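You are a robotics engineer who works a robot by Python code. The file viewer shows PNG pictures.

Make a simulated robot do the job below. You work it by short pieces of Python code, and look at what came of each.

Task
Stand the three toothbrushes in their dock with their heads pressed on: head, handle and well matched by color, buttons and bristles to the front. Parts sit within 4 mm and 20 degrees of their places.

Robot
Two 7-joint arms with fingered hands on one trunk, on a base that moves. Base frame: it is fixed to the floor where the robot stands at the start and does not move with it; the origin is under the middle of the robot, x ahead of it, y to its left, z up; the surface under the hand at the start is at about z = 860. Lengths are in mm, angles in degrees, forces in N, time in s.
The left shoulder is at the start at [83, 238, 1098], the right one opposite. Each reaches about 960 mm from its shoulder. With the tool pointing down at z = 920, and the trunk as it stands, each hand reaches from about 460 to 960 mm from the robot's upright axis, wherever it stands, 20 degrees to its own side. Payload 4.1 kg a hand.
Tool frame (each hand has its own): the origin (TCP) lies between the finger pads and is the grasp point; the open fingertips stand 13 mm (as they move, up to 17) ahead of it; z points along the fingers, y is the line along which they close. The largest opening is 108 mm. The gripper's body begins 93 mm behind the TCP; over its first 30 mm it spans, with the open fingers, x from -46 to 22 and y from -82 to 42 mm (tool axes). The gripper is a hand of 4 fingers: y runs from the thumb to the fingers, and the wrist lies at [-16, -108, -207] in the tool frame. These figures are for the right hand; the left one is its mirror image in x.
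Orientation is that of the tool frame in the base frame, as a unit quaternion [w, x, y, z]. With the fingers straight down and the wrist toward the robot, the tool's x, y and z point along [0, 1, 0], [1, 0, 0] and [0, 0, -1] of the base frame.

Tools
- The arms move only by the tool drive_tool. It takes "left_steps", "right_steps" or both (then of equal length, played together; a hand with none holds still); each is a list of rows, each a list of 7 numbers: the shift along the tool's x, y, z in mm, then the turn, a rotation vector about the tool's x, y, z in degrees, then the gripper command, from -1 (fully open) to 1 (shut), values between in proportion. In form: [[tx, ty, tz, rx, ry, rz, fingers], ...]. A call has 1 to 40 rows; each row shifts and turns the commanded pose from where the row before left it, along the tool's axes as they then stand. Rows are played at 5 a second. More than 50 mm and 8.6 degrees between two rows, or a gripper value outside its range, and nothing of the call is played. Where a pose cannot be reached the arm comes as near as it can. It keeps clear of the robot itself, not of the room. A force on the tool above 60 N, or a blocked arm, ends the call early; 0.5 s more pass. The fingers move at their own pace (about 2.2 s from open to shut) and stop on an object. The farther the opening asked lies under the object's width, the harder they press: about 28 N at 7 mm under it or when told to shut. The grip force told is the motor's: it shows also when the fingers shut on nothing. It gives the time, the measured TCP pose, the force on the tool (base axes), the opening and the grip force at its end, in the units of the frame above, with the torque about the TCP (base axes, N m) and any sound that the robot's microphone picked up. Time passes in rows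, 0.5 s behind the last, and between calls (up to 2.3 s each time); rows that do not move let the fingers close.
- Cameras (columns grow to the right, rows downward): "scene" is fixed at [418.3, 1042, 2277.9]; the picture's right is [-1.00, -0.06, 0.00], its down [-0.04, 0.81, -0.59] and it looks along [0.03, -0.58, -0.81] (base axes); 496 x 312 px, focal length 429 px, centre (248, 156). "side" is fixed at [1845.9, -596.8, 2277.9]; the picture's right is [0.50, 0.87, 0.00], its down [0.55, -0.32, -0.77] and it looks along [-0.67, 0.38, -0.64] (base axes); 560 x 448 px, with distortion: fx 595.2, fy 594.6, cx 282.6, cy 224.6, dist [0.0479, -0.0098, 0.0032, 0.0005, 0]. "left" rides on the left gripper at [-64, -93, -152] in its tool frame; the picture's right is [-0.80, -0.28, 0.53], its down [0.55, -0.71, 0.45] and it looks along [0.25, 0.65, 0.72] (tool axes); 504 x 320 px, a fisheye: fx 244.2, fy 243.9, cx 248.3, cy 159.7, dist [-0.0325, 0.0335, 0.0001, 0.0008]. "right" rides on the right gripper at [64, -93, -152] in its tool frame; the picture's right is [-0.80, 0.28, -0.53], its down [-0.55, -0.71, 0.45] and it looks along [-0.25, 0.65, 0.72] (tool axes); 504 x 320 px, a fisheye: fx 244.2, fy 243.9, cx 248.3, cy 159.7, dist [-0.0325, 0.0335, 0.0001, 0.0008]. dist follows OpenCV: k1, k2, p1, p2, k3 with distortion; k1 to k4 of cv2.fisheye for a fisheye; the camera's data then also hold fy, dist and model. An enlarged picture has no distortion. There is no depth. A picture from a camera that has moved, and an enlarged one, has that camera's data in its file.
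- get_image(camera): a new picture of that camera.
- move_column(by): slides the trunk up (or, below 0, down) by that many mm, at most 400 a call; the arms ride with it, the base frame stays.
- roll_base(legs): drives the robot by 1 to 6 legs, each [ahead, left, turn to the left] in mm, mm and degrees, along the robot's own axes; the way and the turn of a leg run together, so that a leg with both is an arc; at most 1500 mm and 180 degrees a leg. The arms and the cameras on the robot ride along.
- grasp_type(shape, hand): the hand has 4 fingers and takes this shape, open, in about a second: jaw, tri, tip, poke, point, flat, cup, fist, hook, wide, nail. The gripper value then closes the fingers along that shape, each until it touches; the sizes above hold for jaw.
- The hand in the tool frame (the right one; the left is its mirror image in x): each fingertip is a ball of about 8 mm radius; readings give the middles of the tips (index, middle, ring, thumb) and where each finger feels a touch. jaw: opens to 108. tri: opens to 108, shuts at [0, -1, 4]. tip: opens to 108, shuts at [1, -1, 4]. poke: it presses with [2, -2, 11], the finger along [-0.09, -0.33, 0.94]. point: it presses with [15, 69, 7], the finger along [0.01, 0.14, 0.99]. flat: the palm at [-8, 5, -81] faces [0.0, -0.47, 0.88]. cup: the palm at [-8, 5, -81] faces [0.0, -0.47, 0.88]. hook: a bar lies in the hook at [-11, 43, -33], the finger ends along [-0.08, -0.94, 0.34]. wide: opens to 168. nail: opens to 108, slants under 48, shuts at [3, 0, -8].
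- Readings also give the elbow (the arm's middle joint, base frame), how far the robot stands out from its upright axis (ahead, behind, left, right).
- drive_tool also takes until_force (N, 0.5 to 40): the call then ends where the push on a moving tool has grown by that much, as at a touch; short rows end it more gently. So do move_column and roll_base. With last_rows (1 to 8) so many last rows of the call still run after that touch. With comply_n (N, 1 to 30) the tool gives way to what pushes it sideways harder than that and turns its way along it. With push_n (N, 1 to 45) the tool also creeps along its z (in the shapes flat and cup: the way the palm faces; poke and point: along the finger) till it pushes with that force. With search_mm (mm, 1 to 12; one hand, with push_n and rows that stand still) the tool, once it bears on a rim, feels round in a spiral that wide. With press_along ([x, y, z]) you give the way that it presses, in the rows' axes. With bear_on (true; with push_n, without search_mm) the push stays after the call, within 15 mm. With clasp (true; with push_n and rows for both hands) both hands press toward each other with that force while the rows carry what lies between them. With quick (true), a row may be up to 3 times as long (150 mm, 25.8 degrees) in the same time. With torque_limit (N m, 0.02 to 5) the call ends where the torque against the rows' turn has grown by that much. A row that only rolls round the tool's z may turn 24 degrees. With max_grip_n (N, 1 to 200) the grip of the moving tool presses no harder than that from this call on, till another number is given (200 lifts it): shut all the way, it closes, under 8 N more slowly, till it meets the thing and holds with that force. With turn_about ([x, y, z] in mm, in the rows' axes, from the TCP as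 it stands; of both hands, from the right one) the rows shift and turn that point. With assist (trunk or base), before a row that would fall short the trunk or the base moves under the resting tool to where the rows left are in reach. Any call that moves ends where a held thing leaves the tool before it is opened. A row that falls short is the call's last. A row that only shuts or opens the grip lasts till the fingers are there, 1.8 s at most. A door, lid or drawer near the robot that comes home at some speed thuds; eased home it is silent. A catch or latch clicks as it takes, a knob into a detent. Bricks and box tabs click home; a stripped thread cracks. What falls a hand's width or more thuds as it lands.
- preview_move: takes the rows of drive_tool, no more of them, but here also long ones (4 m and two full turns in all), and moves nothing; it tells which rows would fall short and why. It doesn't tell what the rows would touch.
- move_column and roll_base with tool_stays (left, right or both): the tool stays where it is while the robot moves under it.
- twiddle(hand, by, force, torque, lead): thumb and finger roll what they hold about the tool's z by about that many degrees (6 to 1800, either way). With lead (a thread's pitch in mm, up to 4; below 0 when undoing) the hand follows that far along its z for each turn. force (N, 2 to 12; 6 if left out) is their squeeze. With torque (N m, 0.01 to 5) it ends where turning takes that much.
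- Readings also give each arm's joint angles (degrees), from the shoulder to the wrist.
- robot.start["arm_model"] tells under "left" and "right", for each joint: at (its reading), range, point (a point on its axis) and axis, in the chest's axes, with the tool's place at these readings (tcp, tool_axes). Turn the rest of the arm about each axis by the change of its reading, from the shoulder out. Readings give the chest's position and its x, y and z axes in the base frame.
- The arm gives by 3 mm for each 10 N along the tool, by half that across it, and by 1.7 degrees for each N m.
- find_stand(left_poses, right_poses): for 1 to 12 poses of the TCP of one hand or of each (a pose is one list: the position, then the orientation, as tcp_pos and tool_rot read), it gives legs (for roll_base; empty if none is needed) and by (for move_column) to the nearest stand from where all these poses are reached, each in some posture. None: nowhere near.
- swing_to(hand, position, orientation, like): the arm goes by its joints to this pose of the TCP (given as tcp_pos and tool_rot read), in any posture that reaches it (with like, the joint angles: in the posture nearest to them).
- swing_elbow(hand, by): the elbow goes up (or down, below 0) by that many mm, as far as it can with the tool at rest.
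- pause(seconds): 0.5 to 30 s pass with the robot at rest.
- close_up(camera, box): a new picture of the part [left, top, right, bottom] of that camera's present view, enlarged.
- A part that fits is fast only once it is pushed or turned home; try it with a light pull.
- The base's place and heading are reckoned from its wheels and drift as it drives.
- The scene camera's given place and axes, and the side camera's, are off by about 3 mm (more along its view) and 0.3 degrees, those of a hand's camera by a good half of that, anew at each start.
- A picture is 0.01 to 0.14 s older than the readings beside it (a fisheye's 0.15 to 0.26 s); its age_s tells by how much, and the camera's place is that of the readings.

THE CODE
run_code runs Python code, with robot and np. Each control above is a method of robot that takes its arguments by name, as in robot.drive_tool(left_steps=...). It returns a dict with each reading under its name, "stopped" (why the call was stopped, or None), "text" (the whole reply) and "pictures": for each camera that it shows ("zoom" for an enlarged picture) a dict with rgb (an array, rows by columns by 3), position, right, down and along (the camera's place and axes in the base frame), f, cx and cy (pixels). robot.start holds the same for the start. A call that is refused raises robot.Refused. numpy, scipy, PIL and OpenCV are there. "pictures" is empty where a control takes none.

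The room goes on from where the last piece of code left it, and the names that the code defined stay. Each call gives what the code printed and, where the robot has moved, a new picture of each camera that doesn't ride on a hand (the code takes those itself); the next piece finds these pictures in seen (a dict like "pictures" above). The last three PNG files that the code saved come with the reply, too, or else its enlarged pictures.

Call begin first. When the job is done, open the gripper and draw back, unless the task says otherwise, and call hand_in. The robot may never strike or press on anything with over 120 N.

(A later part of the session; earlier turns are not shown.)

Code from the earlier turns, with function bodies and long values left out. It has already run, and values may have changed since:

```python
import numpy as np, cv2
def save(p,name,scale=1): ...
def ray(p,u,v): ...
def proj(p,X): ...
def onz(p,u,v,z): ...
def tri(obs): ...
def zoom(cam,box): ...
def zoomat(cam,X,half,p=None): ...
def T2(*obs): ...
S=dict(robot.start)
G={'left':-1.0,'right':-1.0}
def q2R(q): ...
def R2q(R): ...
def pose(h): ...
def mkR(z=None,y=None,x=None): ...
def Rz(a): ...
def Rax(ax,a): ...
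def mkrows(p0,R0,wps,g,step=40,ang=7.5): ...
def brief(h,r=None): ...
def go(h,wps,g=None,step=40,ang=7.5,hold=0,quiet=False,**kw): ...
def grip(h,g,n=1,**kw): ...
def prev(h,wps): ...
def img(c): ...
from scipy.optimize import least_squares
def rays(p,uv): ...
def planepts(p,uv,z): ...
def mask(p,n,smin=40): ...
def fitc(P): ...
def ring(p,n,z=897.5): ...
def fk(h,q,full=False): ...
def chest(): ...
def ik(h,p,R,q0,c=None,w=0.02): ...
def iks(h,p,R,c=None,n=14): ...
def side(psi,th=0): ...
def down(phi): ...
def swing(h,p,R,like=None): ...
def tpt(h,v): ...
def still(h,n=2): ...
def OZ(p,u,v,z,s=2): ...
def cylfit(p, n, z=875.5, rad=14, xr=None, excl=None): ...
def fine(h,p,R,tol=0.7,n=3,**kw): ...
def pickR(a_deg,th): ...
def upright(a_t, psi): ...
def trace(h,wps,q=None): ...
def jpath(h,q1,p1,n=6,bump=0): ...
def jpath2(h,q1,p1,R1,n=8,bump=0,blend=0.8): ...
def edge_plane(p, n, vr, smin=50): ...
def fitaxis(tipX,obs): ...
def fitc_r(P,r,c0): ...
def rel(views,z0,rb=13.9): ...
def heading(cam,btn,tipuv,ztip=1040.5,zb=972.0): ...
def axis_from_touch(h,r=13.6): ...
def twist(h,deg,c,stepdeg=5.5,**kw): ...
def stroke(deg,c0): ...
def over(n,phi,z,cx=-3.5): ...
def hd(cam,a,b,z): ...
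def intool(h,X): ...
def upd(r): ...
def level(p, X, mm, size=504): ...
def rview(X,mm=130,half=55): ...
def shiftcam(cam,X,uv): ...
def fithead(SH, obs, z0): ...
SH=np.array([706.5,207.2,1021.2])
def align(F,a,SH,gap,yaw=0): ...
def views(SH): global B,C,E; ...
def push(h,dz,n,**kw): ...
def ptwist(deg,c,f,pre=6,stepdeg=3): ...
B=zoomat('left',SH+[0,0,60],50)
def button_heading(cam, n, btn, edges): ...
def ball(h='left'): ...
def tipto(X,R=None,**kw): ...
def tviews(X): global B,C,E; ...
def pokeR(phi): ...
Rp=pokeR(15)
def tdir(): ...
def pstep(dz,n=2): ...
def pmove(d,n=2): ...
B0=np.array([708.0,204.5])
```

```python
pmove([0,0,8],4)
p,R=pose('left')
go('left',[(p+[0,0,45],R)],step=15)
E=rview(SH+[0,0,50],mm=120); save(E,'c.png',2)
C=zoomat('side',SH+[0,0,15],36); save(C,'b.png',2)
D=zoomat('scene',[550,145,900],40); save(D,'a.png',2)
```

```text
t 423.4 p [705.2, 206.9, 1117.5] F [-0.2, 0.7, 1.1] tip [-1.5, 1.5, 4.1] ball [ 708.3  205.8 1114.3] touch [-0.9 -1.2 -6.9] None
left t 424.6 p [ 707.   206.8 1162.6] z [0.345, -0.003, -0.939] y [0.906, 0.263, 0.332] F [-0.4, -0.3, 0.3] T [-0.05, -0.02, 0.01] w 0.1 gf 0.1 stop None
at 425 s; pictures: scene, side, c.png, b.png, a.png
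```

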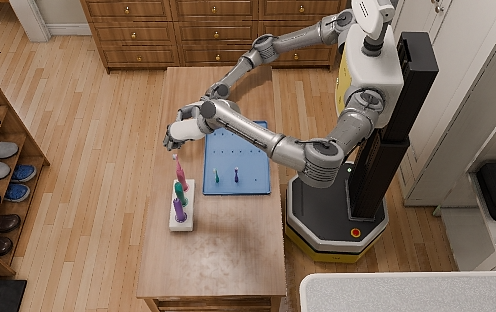

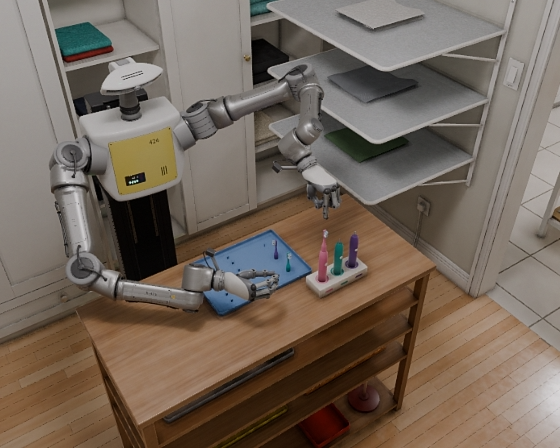

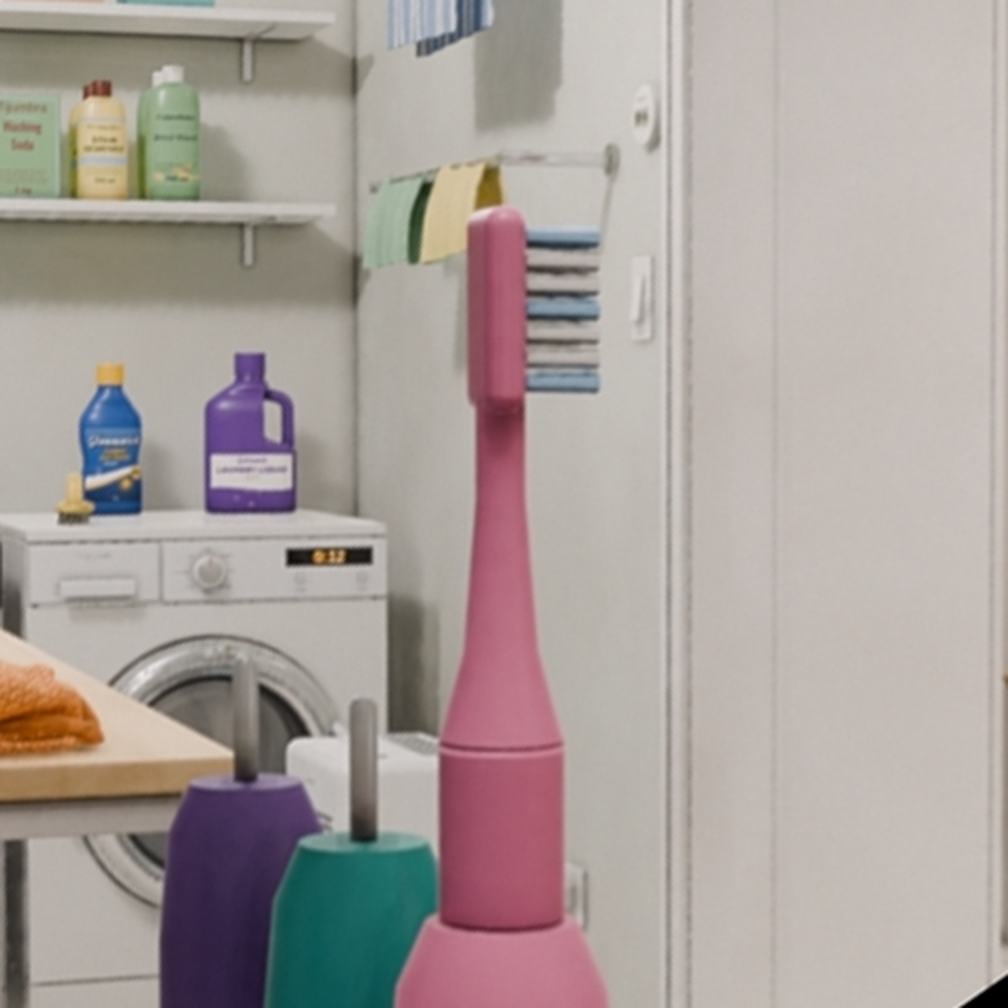

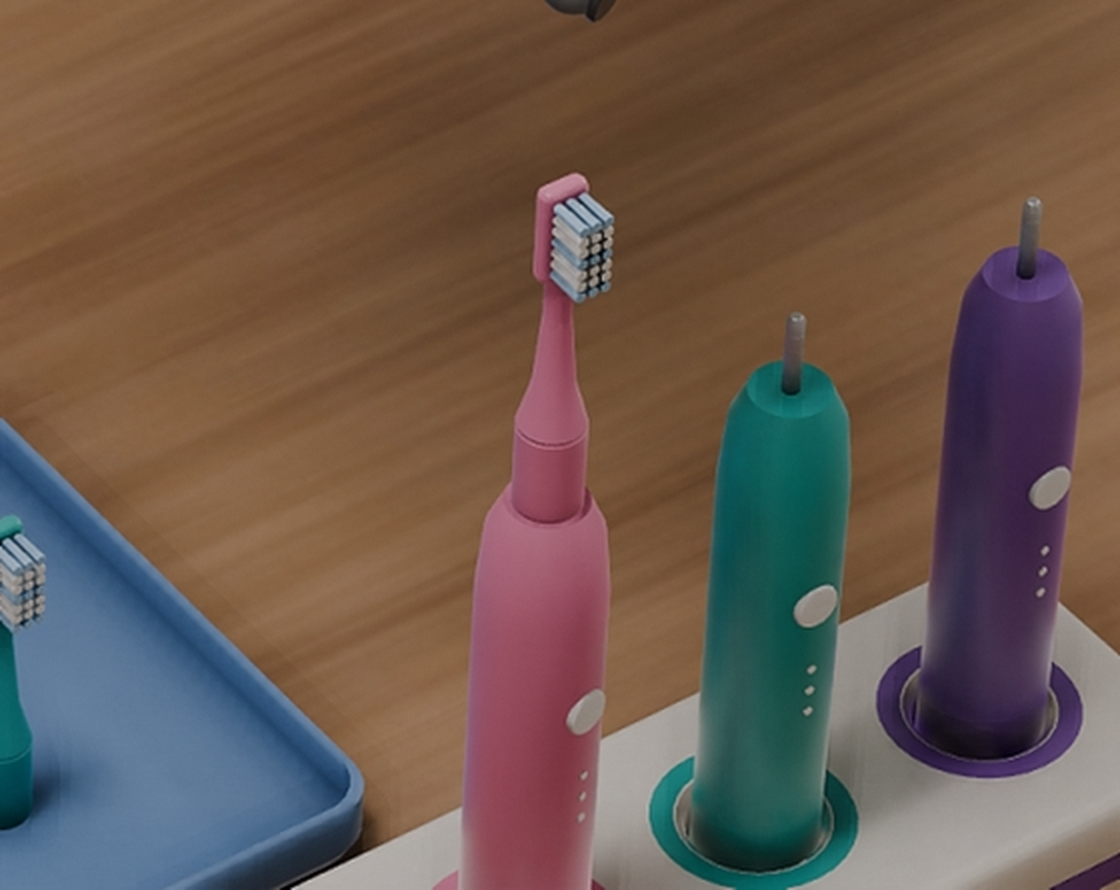

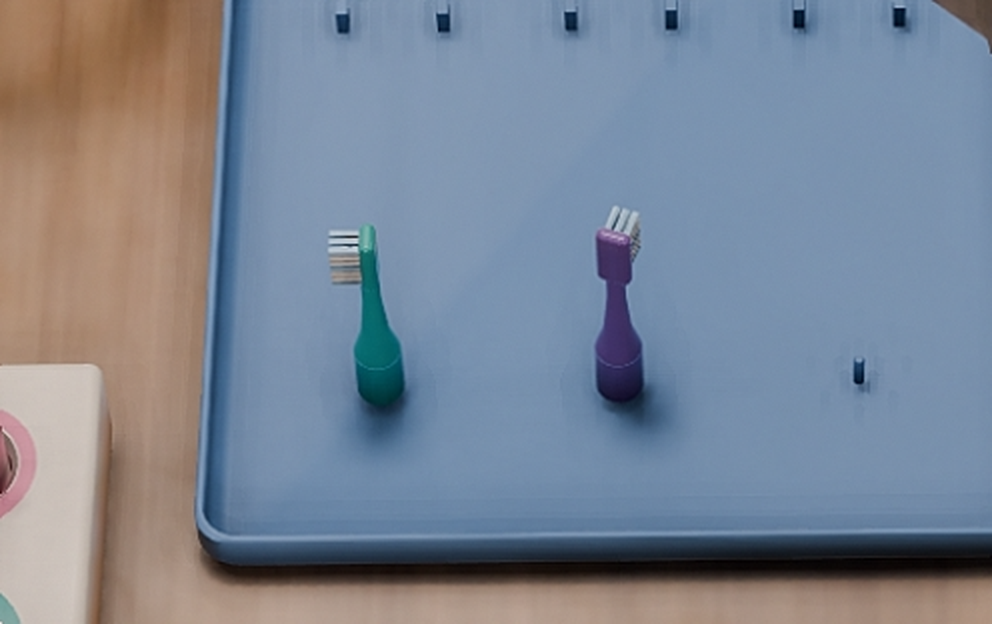

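```python
print('teal top',OZ(D,367,237,946.5),'purple top',OZ(D,614,236,946.5))
HT=np.array([586,147.]); 
Rg=down(20)
def tcp_for(X,R,c=(0.3,-1.5)): return np.array(X,float)-R@np.array([c[0],c[1],0])
P1=tcp_for([HT[0]+2,HT[1],1000],Rg)
r=prev('left',[(np.array([600,170,1160]),Rg),(P1,Rg),(P1+[0,0,-120],Rg)]); print(r['text'][:600])
go('left',[(np.array([600,170,1160]),Rg)],step=25,ang=5)
upd(robot.grasp_type(shape='tri',hand='left')); G['left']=-1
grip('left',0.16,1,max_grip_n=6)
print(S['left_joint angles'],S['left_elbow'])
```

```text
teal top [586.8 150.4 946.5] purple top [512.3 145.9 946.5]
every row is in reach
left fingertips at the last pose, as now bent (base frame): [[589.0, 146.0, 876.0], [581.0, 156.0, 929.0], [572.0, 171.0, 938.0], [587.0, 141.0, 924.0]]
left t 426.0 p [ 598.8  170.4 1158.4] z [0.001, 0.004, -1.0] y [0.941, 0.339, 0.002] F [0.5, -0.3, -0.4] T [-0.01, -0.01, 0.03] w 0.1 gf 0.0 stop None
left t 428.8 p [ 598.8  170.4 1158.3] z [-0.004, 0.005, -1.0] y [0.941, 0.339, -0.002] F [-0.5, 0.4, -0.3] T [-0.03, 0.01, 0.0] w 43.8 gf 0.0 stop None
[112.7, 84.5, -95.8, 106.0, -97.6, 73.8, -114.7] [255.0, 382.7, 1383.5]
at 429 s; pictures: scene, side
```

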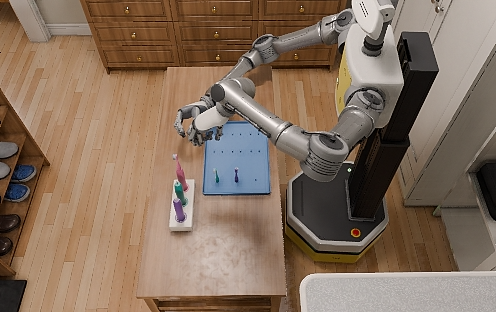

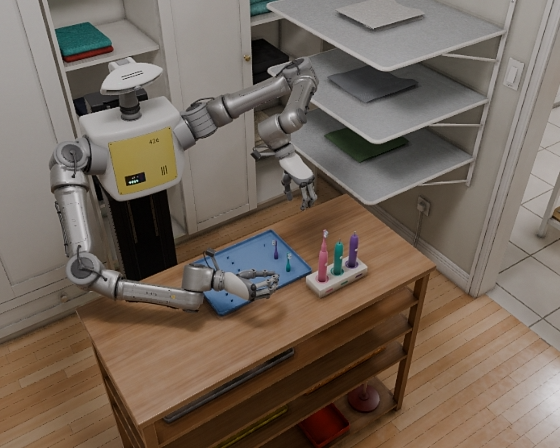

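```python
P=tcp_for([HT[0]+2,HT[1],968],Rg)
go('left',[(P+[0,0,100],Rg),(P,Rg)],step=20,hold=1)
print(S['left_joint angles'],S['left_elbow'],S['left_fingertips'])
def hviews(X):
    global E,B,C
    E=rview(X,mm=150,half=70); save(E,'c.png',2)
    B=zoomat('left',tpt('left',[0,0,35]),70); save(B,'a.png',2)
    C=zoomat('side',X,30); save(C,'b.png',2)
hviews(np.array([586,147,925.]))
```

```text
left t 431.6 p [590.6 145.4 969.7] z [-0.002, -0.003, -1.0] y [0.938, 0.345, -0.003] F [0.7, 0.5, -0.6] T [-0.01, -0.02, -0.01] w 44.6 gf 0.0 stop None
[98.3, 76.2, -103.6, 114.7, -118.7, 62.4, -89.9] [315.7, 368.2, 1334.8] [[-8.9, 30.0, 4.7], [10.2, 31.2, 4.8], [27.2, -6.8, -60.9], [2.7, -30.8, 3.2]]
at 432 s; pictures: scene, side, c.png, a.png, b.png
```

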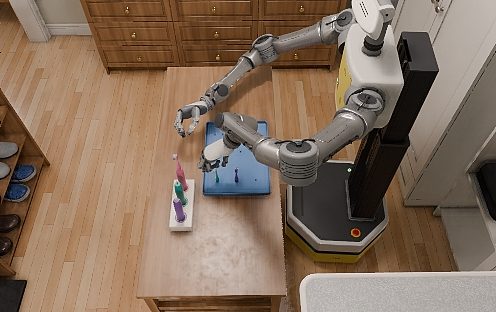

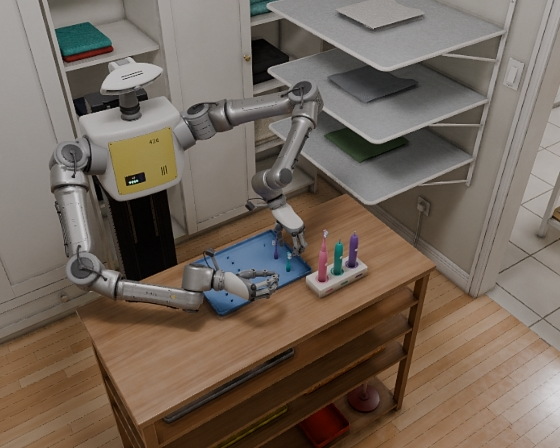

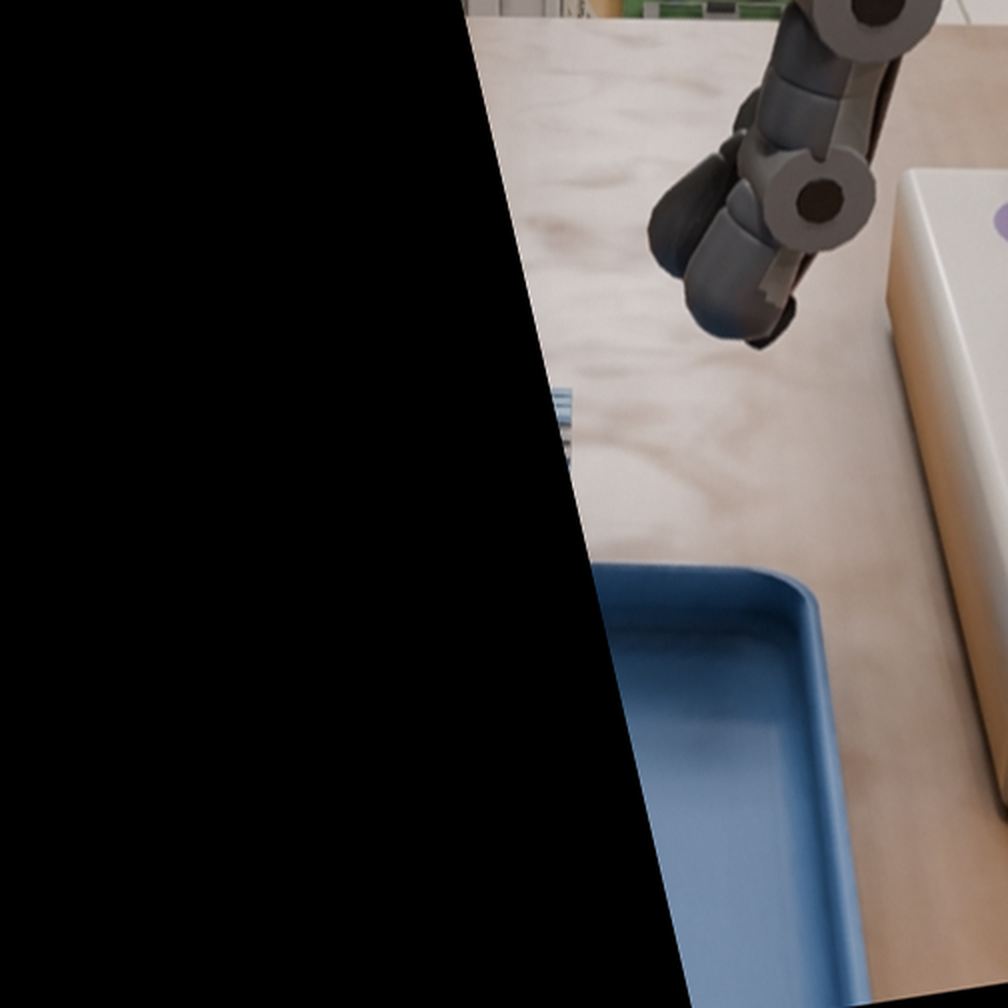

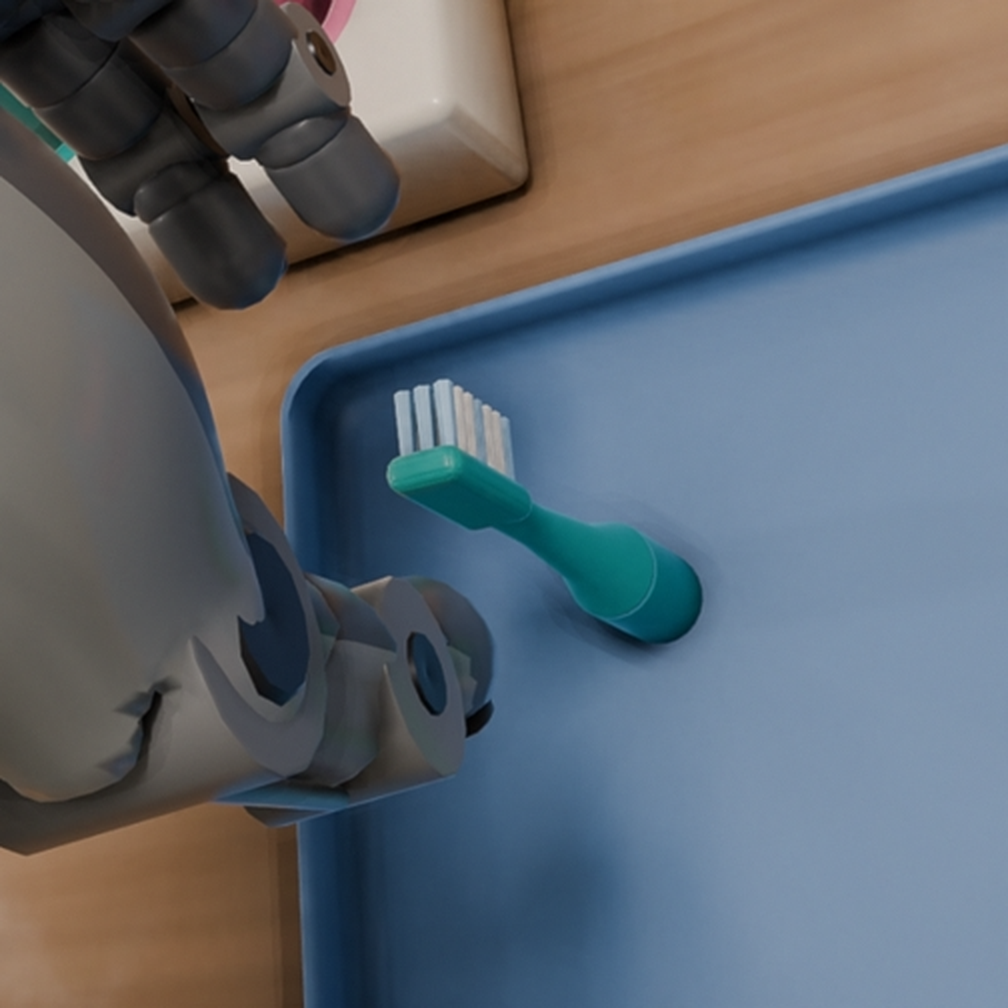

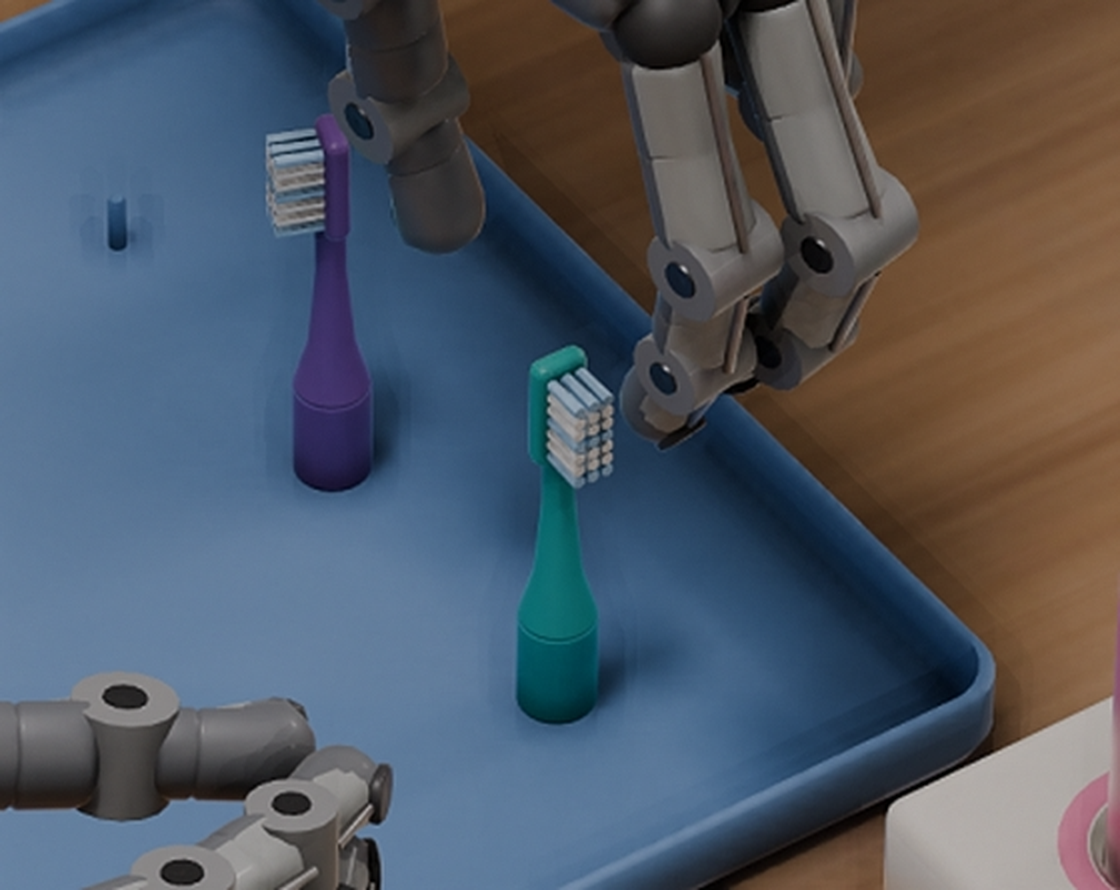

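```python
top=OZ(B,424,466,946.5); print('top',top,intool('left',top))
def circ(cam,pts,z,r=7.5):
    X=np.array([OZ(cam,u,v,z) for u,v in pts])[:,:2]
    best=None
    for d in ([4,0],[-4,0],[0,4],[0,-4]):
        s=least_squares(lambda c:np.linalg.norm(X-c,axis=1)-r,X.mean(0)+d)
        if best is None or s.cost<best.cost: best=s
    return np.r_[best.x,z],np.round(best.fun,2)
s1,e=circ(B,[(646,540),(656,565),(650,592),(630,613),(605,619)],883.5); print('seam',s1,e,intool('left',s1))
s2,e=circ(B,[(690,567),(702,595),(695,622),(675,640),(650,643)],862.5); print('base',s2,e,intool('left',s2))
print('side top',OZ(C,557,361,946.5),'side seam',circ(C,[(519,622),(535,636),(557,641),(580,636),(597,624)],883.5))
print('bristle',hd(B,(427,448),(422,388),943))
```

```text
top [587.8 147.2 946.5] [ 2.7 -1.9 23.2]
seam [588.5 147.9 883.5] [-0.1  0.1 -0.  -0.1  0.1] [ 3.3 -0.9 86.2]
base [588.5 148.1 862.5] [-0.1  0.1 -0.  -0.1  0. ] [  3.5  -0.7 107.2]
side top [586.7 145.9 946.5] side seam (array([586.1, 147. , 883.5]), array([ 0.1,  0. ,  0. , -0.2,  0.2]))
bristle (3.3, 8.4)
at 432 s; pictures: none, as the robot has not moved
```

```python
HA=np.array([588.5,148.0])
go('left',[(tcp_for([*HA,950],Rg),Rg),(tcp_for([*HA,905],Rg),Rg)],step=8,until_force=3)
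if not S['stopped']:
    go('left',[(tcp_for([*HA,882],Rg),Rg)],step=5,until_force=3)
if not S['stopped']:
    grip('left',0.4,1)
    fine('left',tcp_for([*HA,881],Rg),Rg)
print(S.get('left_touch'),S['left_fingertips'])
B=zoomat('left',tpt('left',[0,0,-5]),50); save(B,'a.png',2)
C=zoomat('side',[570,147,905],30); save(C,'b.png',2)
D=zoomat('scene',[560,147,905],30); save(D,'c.png',2)
```

```text
left t 434.6 p [589.6 150.2 903.8] z [0.003, 0.0, -1.0] y [0.942, 0.336, 0.003] F [0.7, -0.6, -0.3] T [0.02, 0.0, 0.01] w 44.6 gf 0.1 stop None
left t 436.0 p [590.2 147.3 880.8] z [-0.002, 0.001, -1.0] y [0.938, 0.345, -0.001] F [-0.4, -0.6, 0.3] T [0.02, -0.01, 0.01] w 44.6 gf 0.1 stop None
left t 437.4 p [590.4 147.2 881.2] z [-0.0, 0.003, -1.0] y [0.938, 0.345, 0.0] F [-0.7, -0.4, -0.1] T [0.0, 0.02, -0.01] w 30.6 gf 0.0 stop None
left t 439.1 p [591.4 145.7 881.6] z [-0.002, -0.003, -1.0] y [0.938, 0.345, -0.003] F [1.2, 0.5, 0.4] T [0.02, -0.03, 0.03] w 31.0 gf 0.1 stop None
None [[-8.6, 23.3, 5.3], [10.2, 24.4, 4.7], [27.2, -7.0, -59.7], [2.4, -24.2, 2.6]]
at 439 s; pictures: scene, side, a.png, b.png, c.png
```

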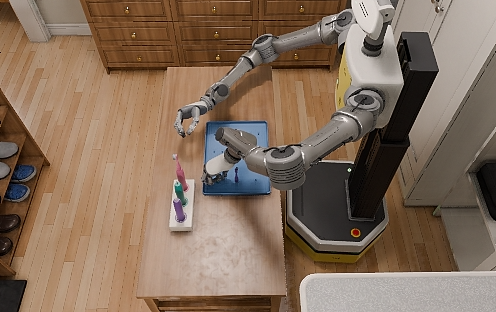

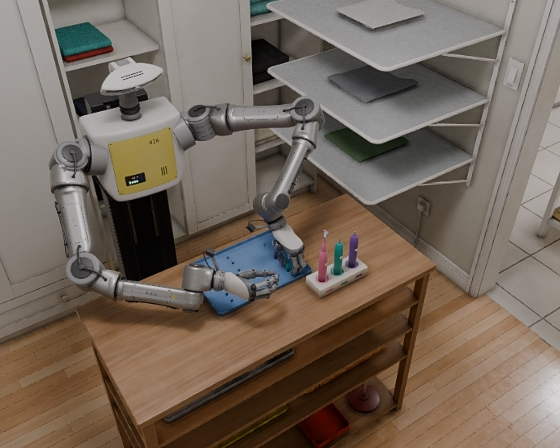

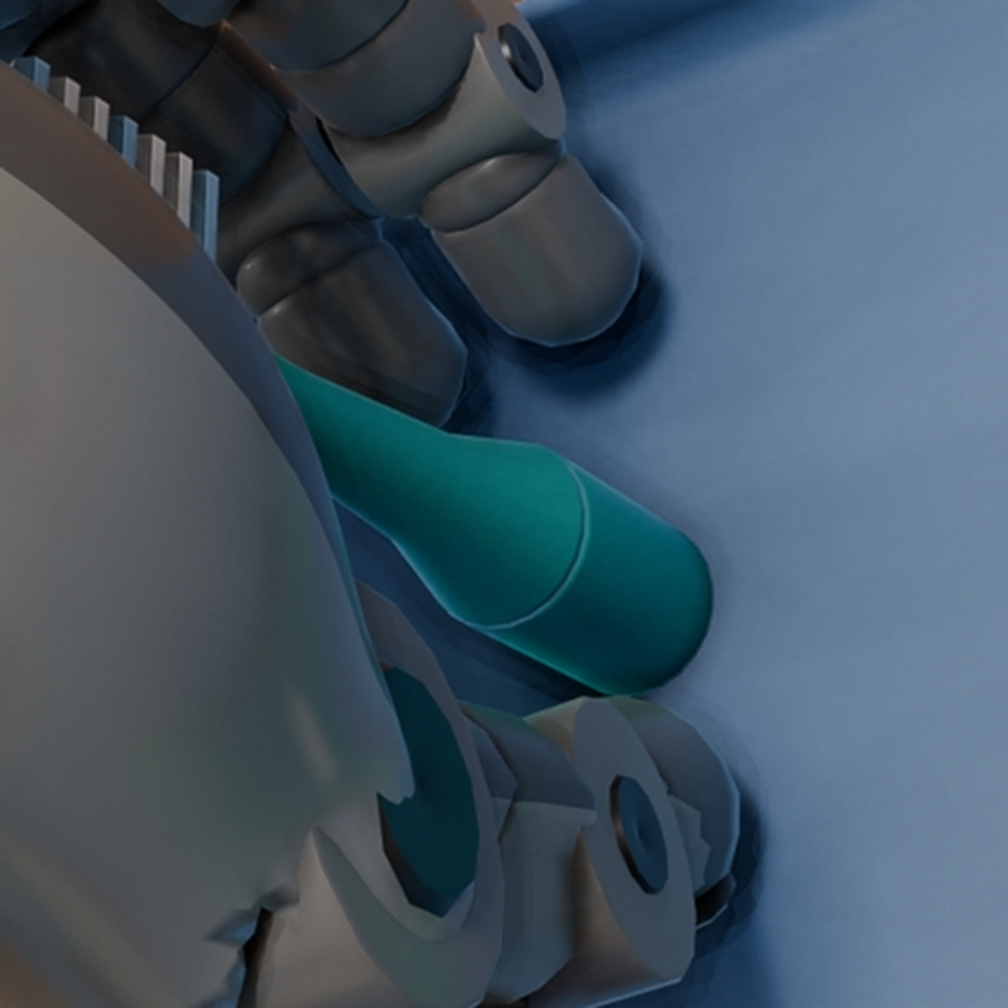

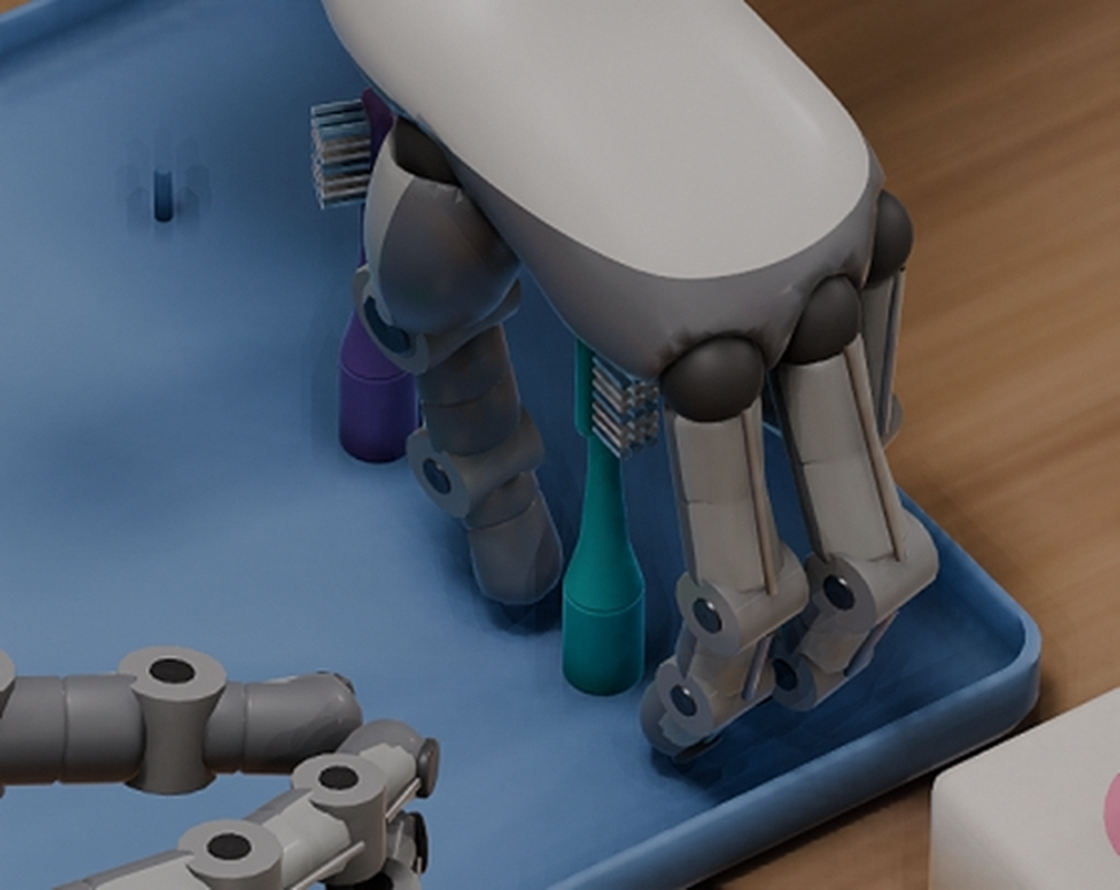

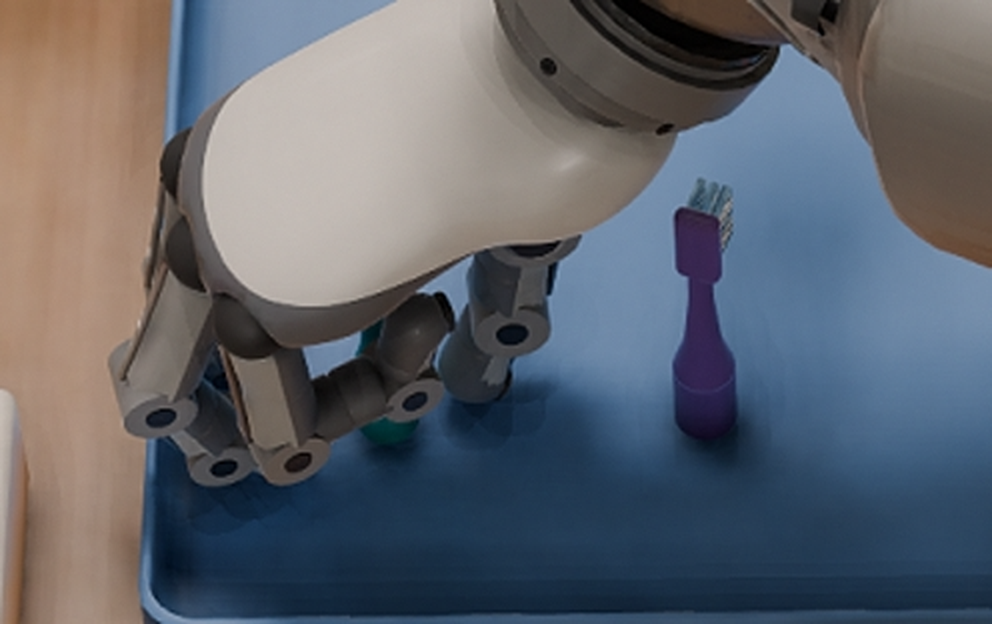

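```python
s1,e=circ(B,[(570,461),(587,510),(575,565),(545,605),(500,626)],883.5); print('seam',s1,e,intool('left',s1))
s2,e=circ(B,[(690,535),(712,590),(703,640),(675,677),(635,695)],862.5); print('base',s2,e,intool('left',s2))
```

```text
seam [589.2 147.4 883.5] [ 0.1 -0.  -0.1  0.   0.1] [ 2.3 -1.5 -1.9]
base [589.1 147.3 862.5] [ 0.2 -0.1 -0.   0.1  0.1] [ 2.3 -1.6 19.1]
at 439 s; pictures: none, as the robot has not moved
```

```python
HA=np.array([589.1,147.4])
upd(robot.drive_tool(left_steps=[[1.0,0,0,0,0,0,G['left']]]*2+[[0,0,0,0,0,0,G['left']]])); brief('left'); print(intool('left',[*HA,881]))
grip('left',0.58,1); print(intool('left',[*HA,881]),S.get('left_touch'),S['left_fingertips'])
```

```text
left t 439.8 p [589.3 148.1 880. ] z [-0.002, -0.003, -1.0] y [0.938, 0.345, -0.003] F [-0.4, -0.1, -0.6] T [0.0, 0.03, 0.01] w 31.0 gf 0.0 stop None
[-0.6 -0.4 -1. ]
left t 441.1 p [589.3 148.1 880. ] z [-0.003, -0.0, -1.0] y [0.938, 0.345, -0.003] F [0.1, -0.5, -0.7] T [0.0, 0.03, 0.0] w 21.8 gf 0.0 stop None
[-0.6 -0.4 -1. ] None [[-10.4, 18.0, 4.6], [9.3, 19.2, 4.8], [26.8, -8.5, -60.4], [0.8, -18.0, 3.1]]
at 441 s; pictures: scene, side
```

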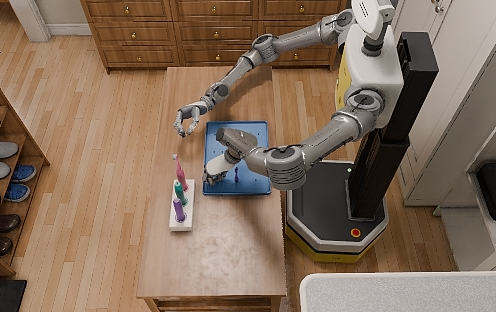

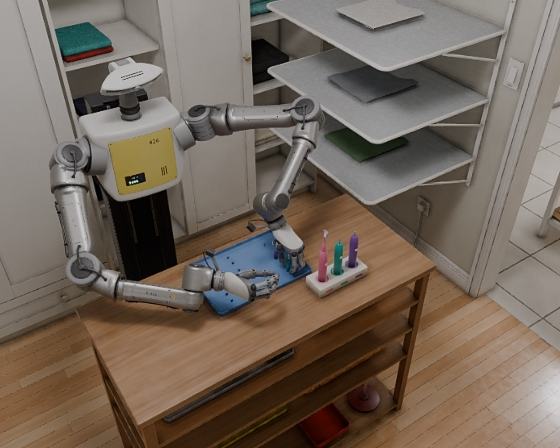

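```python
grip('left',1.0,3,max_grip_n=6); print(S.get('left_touch'),S['left_fingertips'])
still('left',3); brief('left'); print(S.get('left_touch'),S['left_fingertips'])
B=zoomat('left',tpt('left',[0,0,-5]),50); save(B,'a.png',2)
C=zoomat('side',[570,147,905],30); save(C,'b.png',2)
```

```text
left t 443.5 p [589.4 148.2 880. ] z [-0.002, -0.003, -1.0] y [0.938, 0.345, -0.003] F [0.1, 0.9, 0.4] T [0.01, 0.02, 0.01] w 3.3 gf 5.0 stop None
[[-5.9, 3.2, 5.2], [5.3, 1.8, 3.6], None, [-0.1, -8.0, 3.6]] [[-9.9, 7.2, 4.6], [9.6, 6.3, 3.9], [26.9, -7.8, -65.2], [-0.1, -14.9, 2.6]]
left t 444.2 p [589.3 148.1 880.1] z [-0.003, -0.0, -1.0] y [0.938, 0.345, -0.003] F [0.2, 0.9, 0.7] T [-0.01, -0.01, -0.02] w 3.3 gf 4.4 stop None
[[-6.4, 4.4, 5.6], [5.5, 3.4, 3.6], None, [-0.1, -8.7, 4.4]] [[-9.9, 7.2, 4.6], [9.6, 6.3, 3.9], [26.7, -6.0, -67.5], [-0.1, -14.9, 2.6]]
at 444 s; pictures: scene, side, a.png, b.png
```

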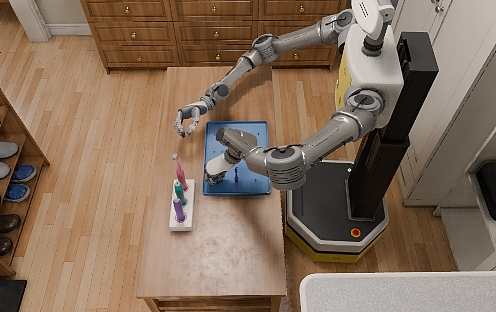

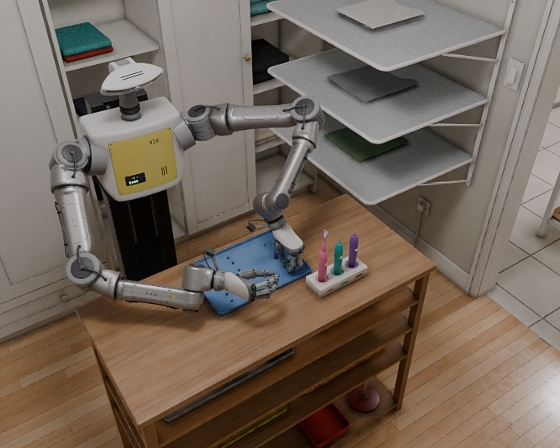

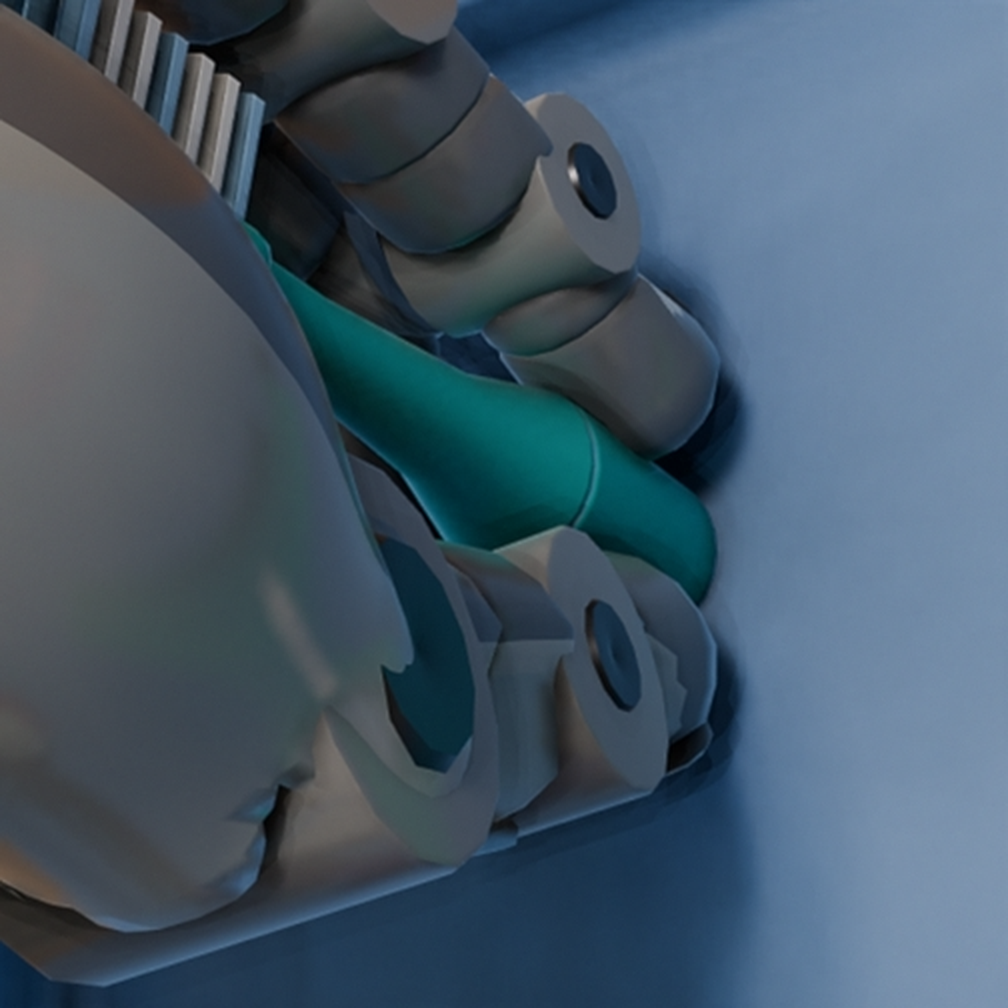

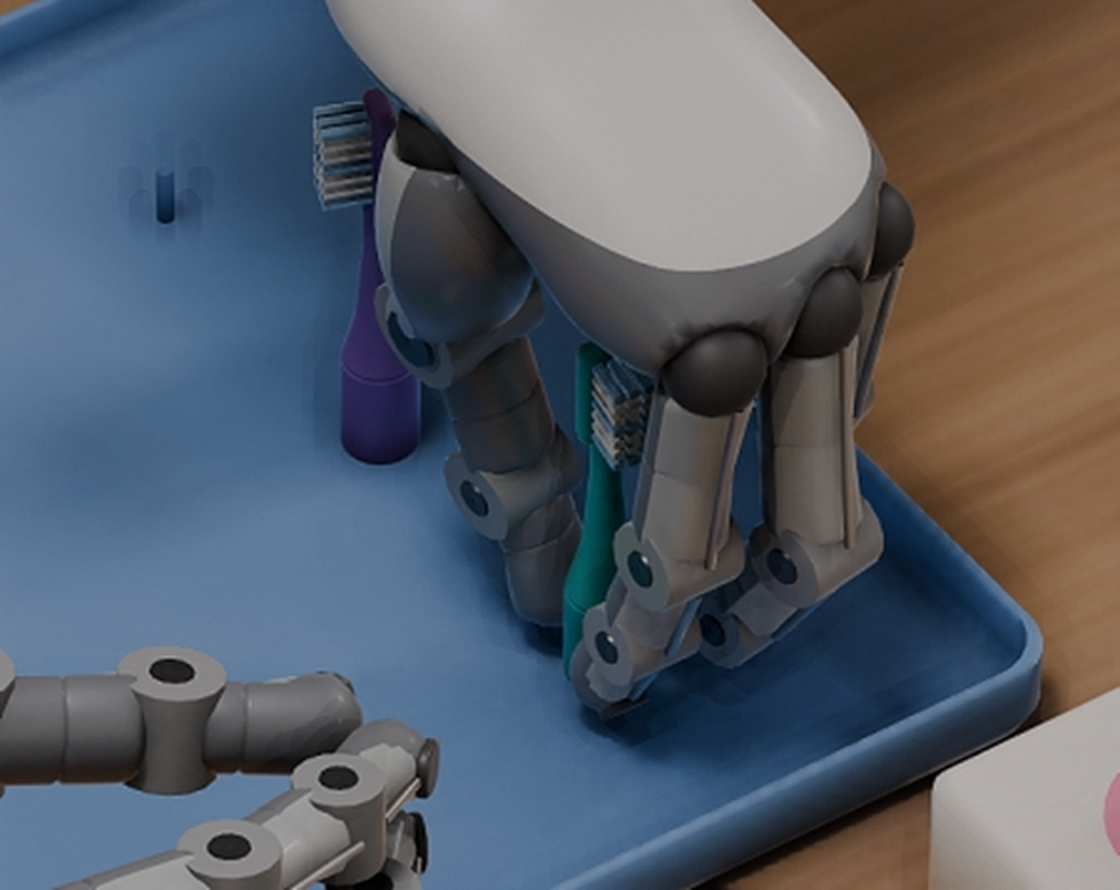

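```python
grip('left',1.0,2,max_grip_n=10); print(S.get('left_touch'))
p,R=pose('left')
go('left',[(p+[0,0,30],R)],step=3,until_force=4); print(S.get('left_touch'))
if not S['stopped']:
    go('left',[(p+[0,0,100],R)],step=12); print(S.get('left_touch'))
B=zoomat('left',tpt('left',[0,0,-5]),50); save(B,'a.png',2)
C=zoomat('side',tpt('left',[0,0,0]),34); save(C,'b.png',2)
```

```text
left t 445.1 p [589.3 148.  880.3] z [-0.002, -0.003, -1.0] y [0.939, 0.344, -0.003] F [-0.9, -0.4, 1.3] T [-0.02, -0.02, 0.01] w 2.9 gf 7.2 stop None
[[-6.6, 4.4, 6.1], [5.6, 2.2, 2.5], None, [0.1, -7.8, 3.9]]
left t 447.6 p [589.6 149.3 910.6] z [-0.002, -0.003, -1.0] y [0.938, 0.345, -0.003] F [0.6, 0.5, 0.0] T [0.01, 0.01, 0.02] w 2.4 gf 6.8 stop None
   ['left_touch: [[-7.5, 3.4, 4.3], [6.3, 2.1, 4.4], -, [0.4, -7.8, 4.2]]']
[[-7.5, 3.4, 4.3], [6.3, 2.1, 4.4], None, [0.4, -7.8, 4.2]]
left t 449.4 p [588.1 146.7 980.6] z [-0.002, -0.003, -1.0] y [0.938, 0.345, -0.003] F [0.4, 0.2, -0.5] T [0.02, -0.03, 0.01] w 3.8 gf 7.0 stop None
   ['left_touch: [[-6.8, 2.9, 3.9], [6.2, 2.3, 2.5], -, [0.3, -8.3, 3.9]]']
[[-6.8, 2.9, 3.9], [6.2, 2.3, 2.5], None, [0.3, -8.3, 3.9]]
at 449 s; pictures: scene, side, a.png, b.png
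```

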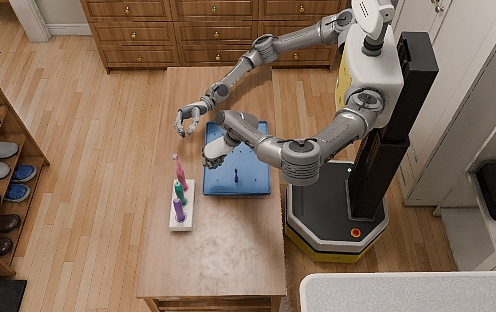

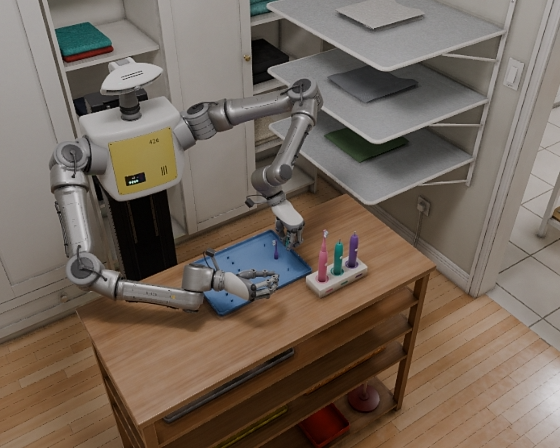

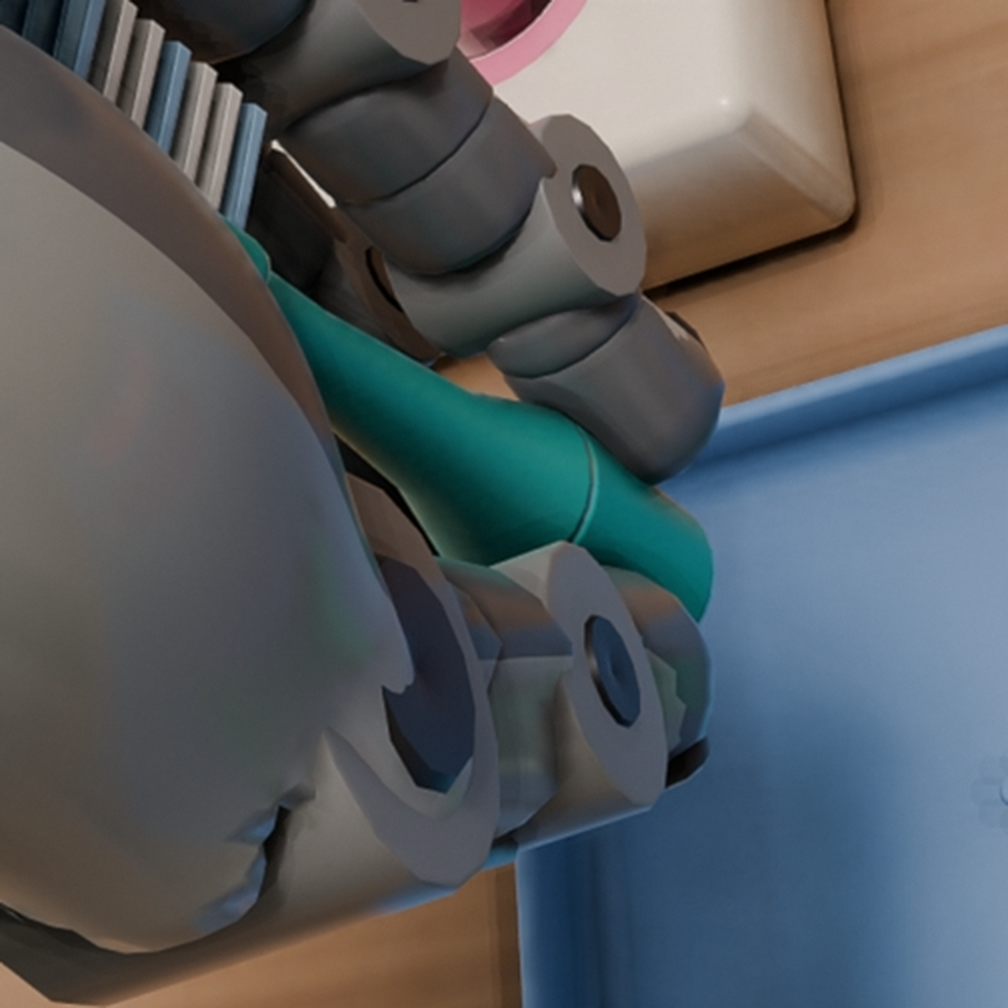

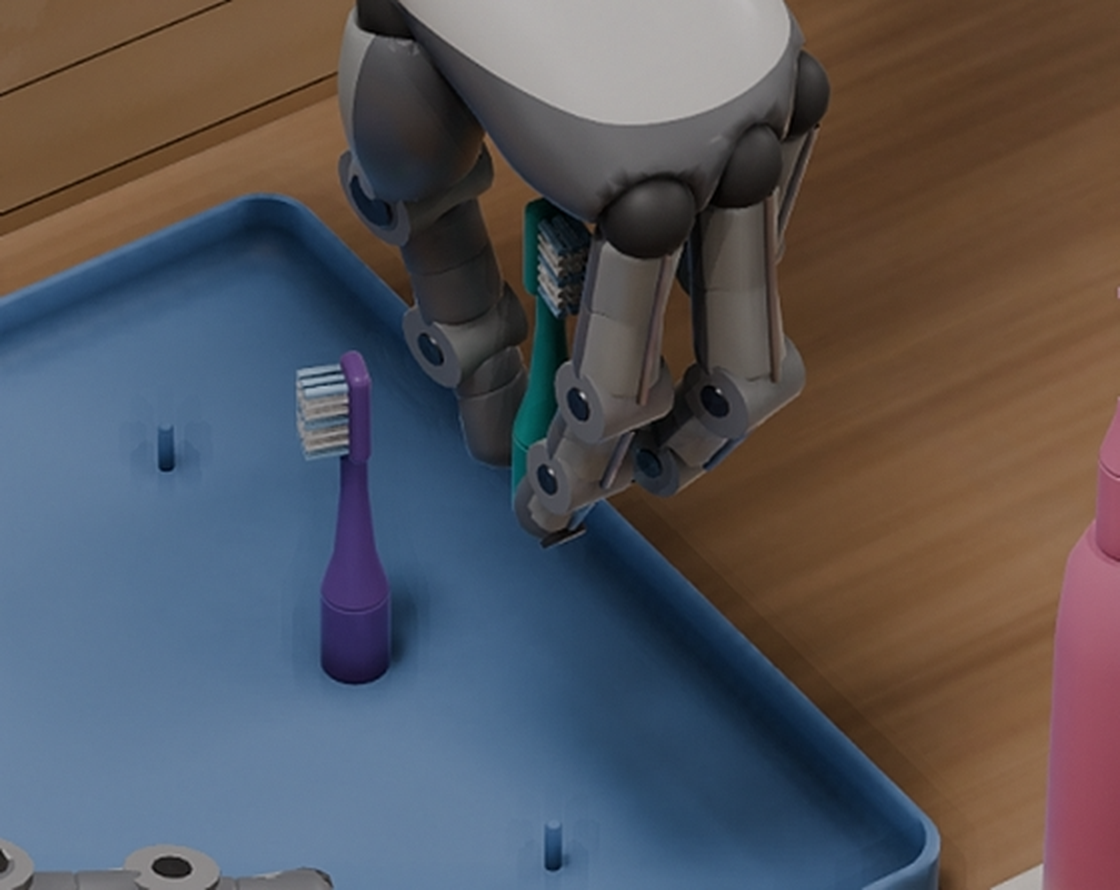

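```python
p,R=pose('left')
hb=hd(B,(236,228),(256,106),p[2]+48); print('bristle',hb,hd(B,(160,152),(178,43),p[2]+56))
phi=20+(3-hb[0]); print('phi',phi)
phi=float(np.clip(phi,25,42))
Rt=down(phi)
ST=np.array([701.4,269.0,1021.2])
PT=tcp_for([ST[0]+2.5,ST[1]-0.3,1073],Rt,(0,-1))
wps=[(np.array([600,170,1140]),Rg),(np.array([640,262,1140]),Rt),(np.array([PT[0],PT[1],1140]),Rt),(PT,Rt)]
r=prev('left',wps+[(PT+[0,0,-32],Rt)]); print(r['text'][:500])
```

```text
bristle (-6.1, 8.8) (-4.8, 7.7)
phi 29.1
every row is in reach
left fingertips at the last pose, as now bent (base frame): [[717.0, 264.0, 1037.0], [707.0, 282.0, 1039.0], [689.0, 291.0, 1112.0], [694.0, 263.0, 1038.0]]
at 449 s; pictures: scene, side
```

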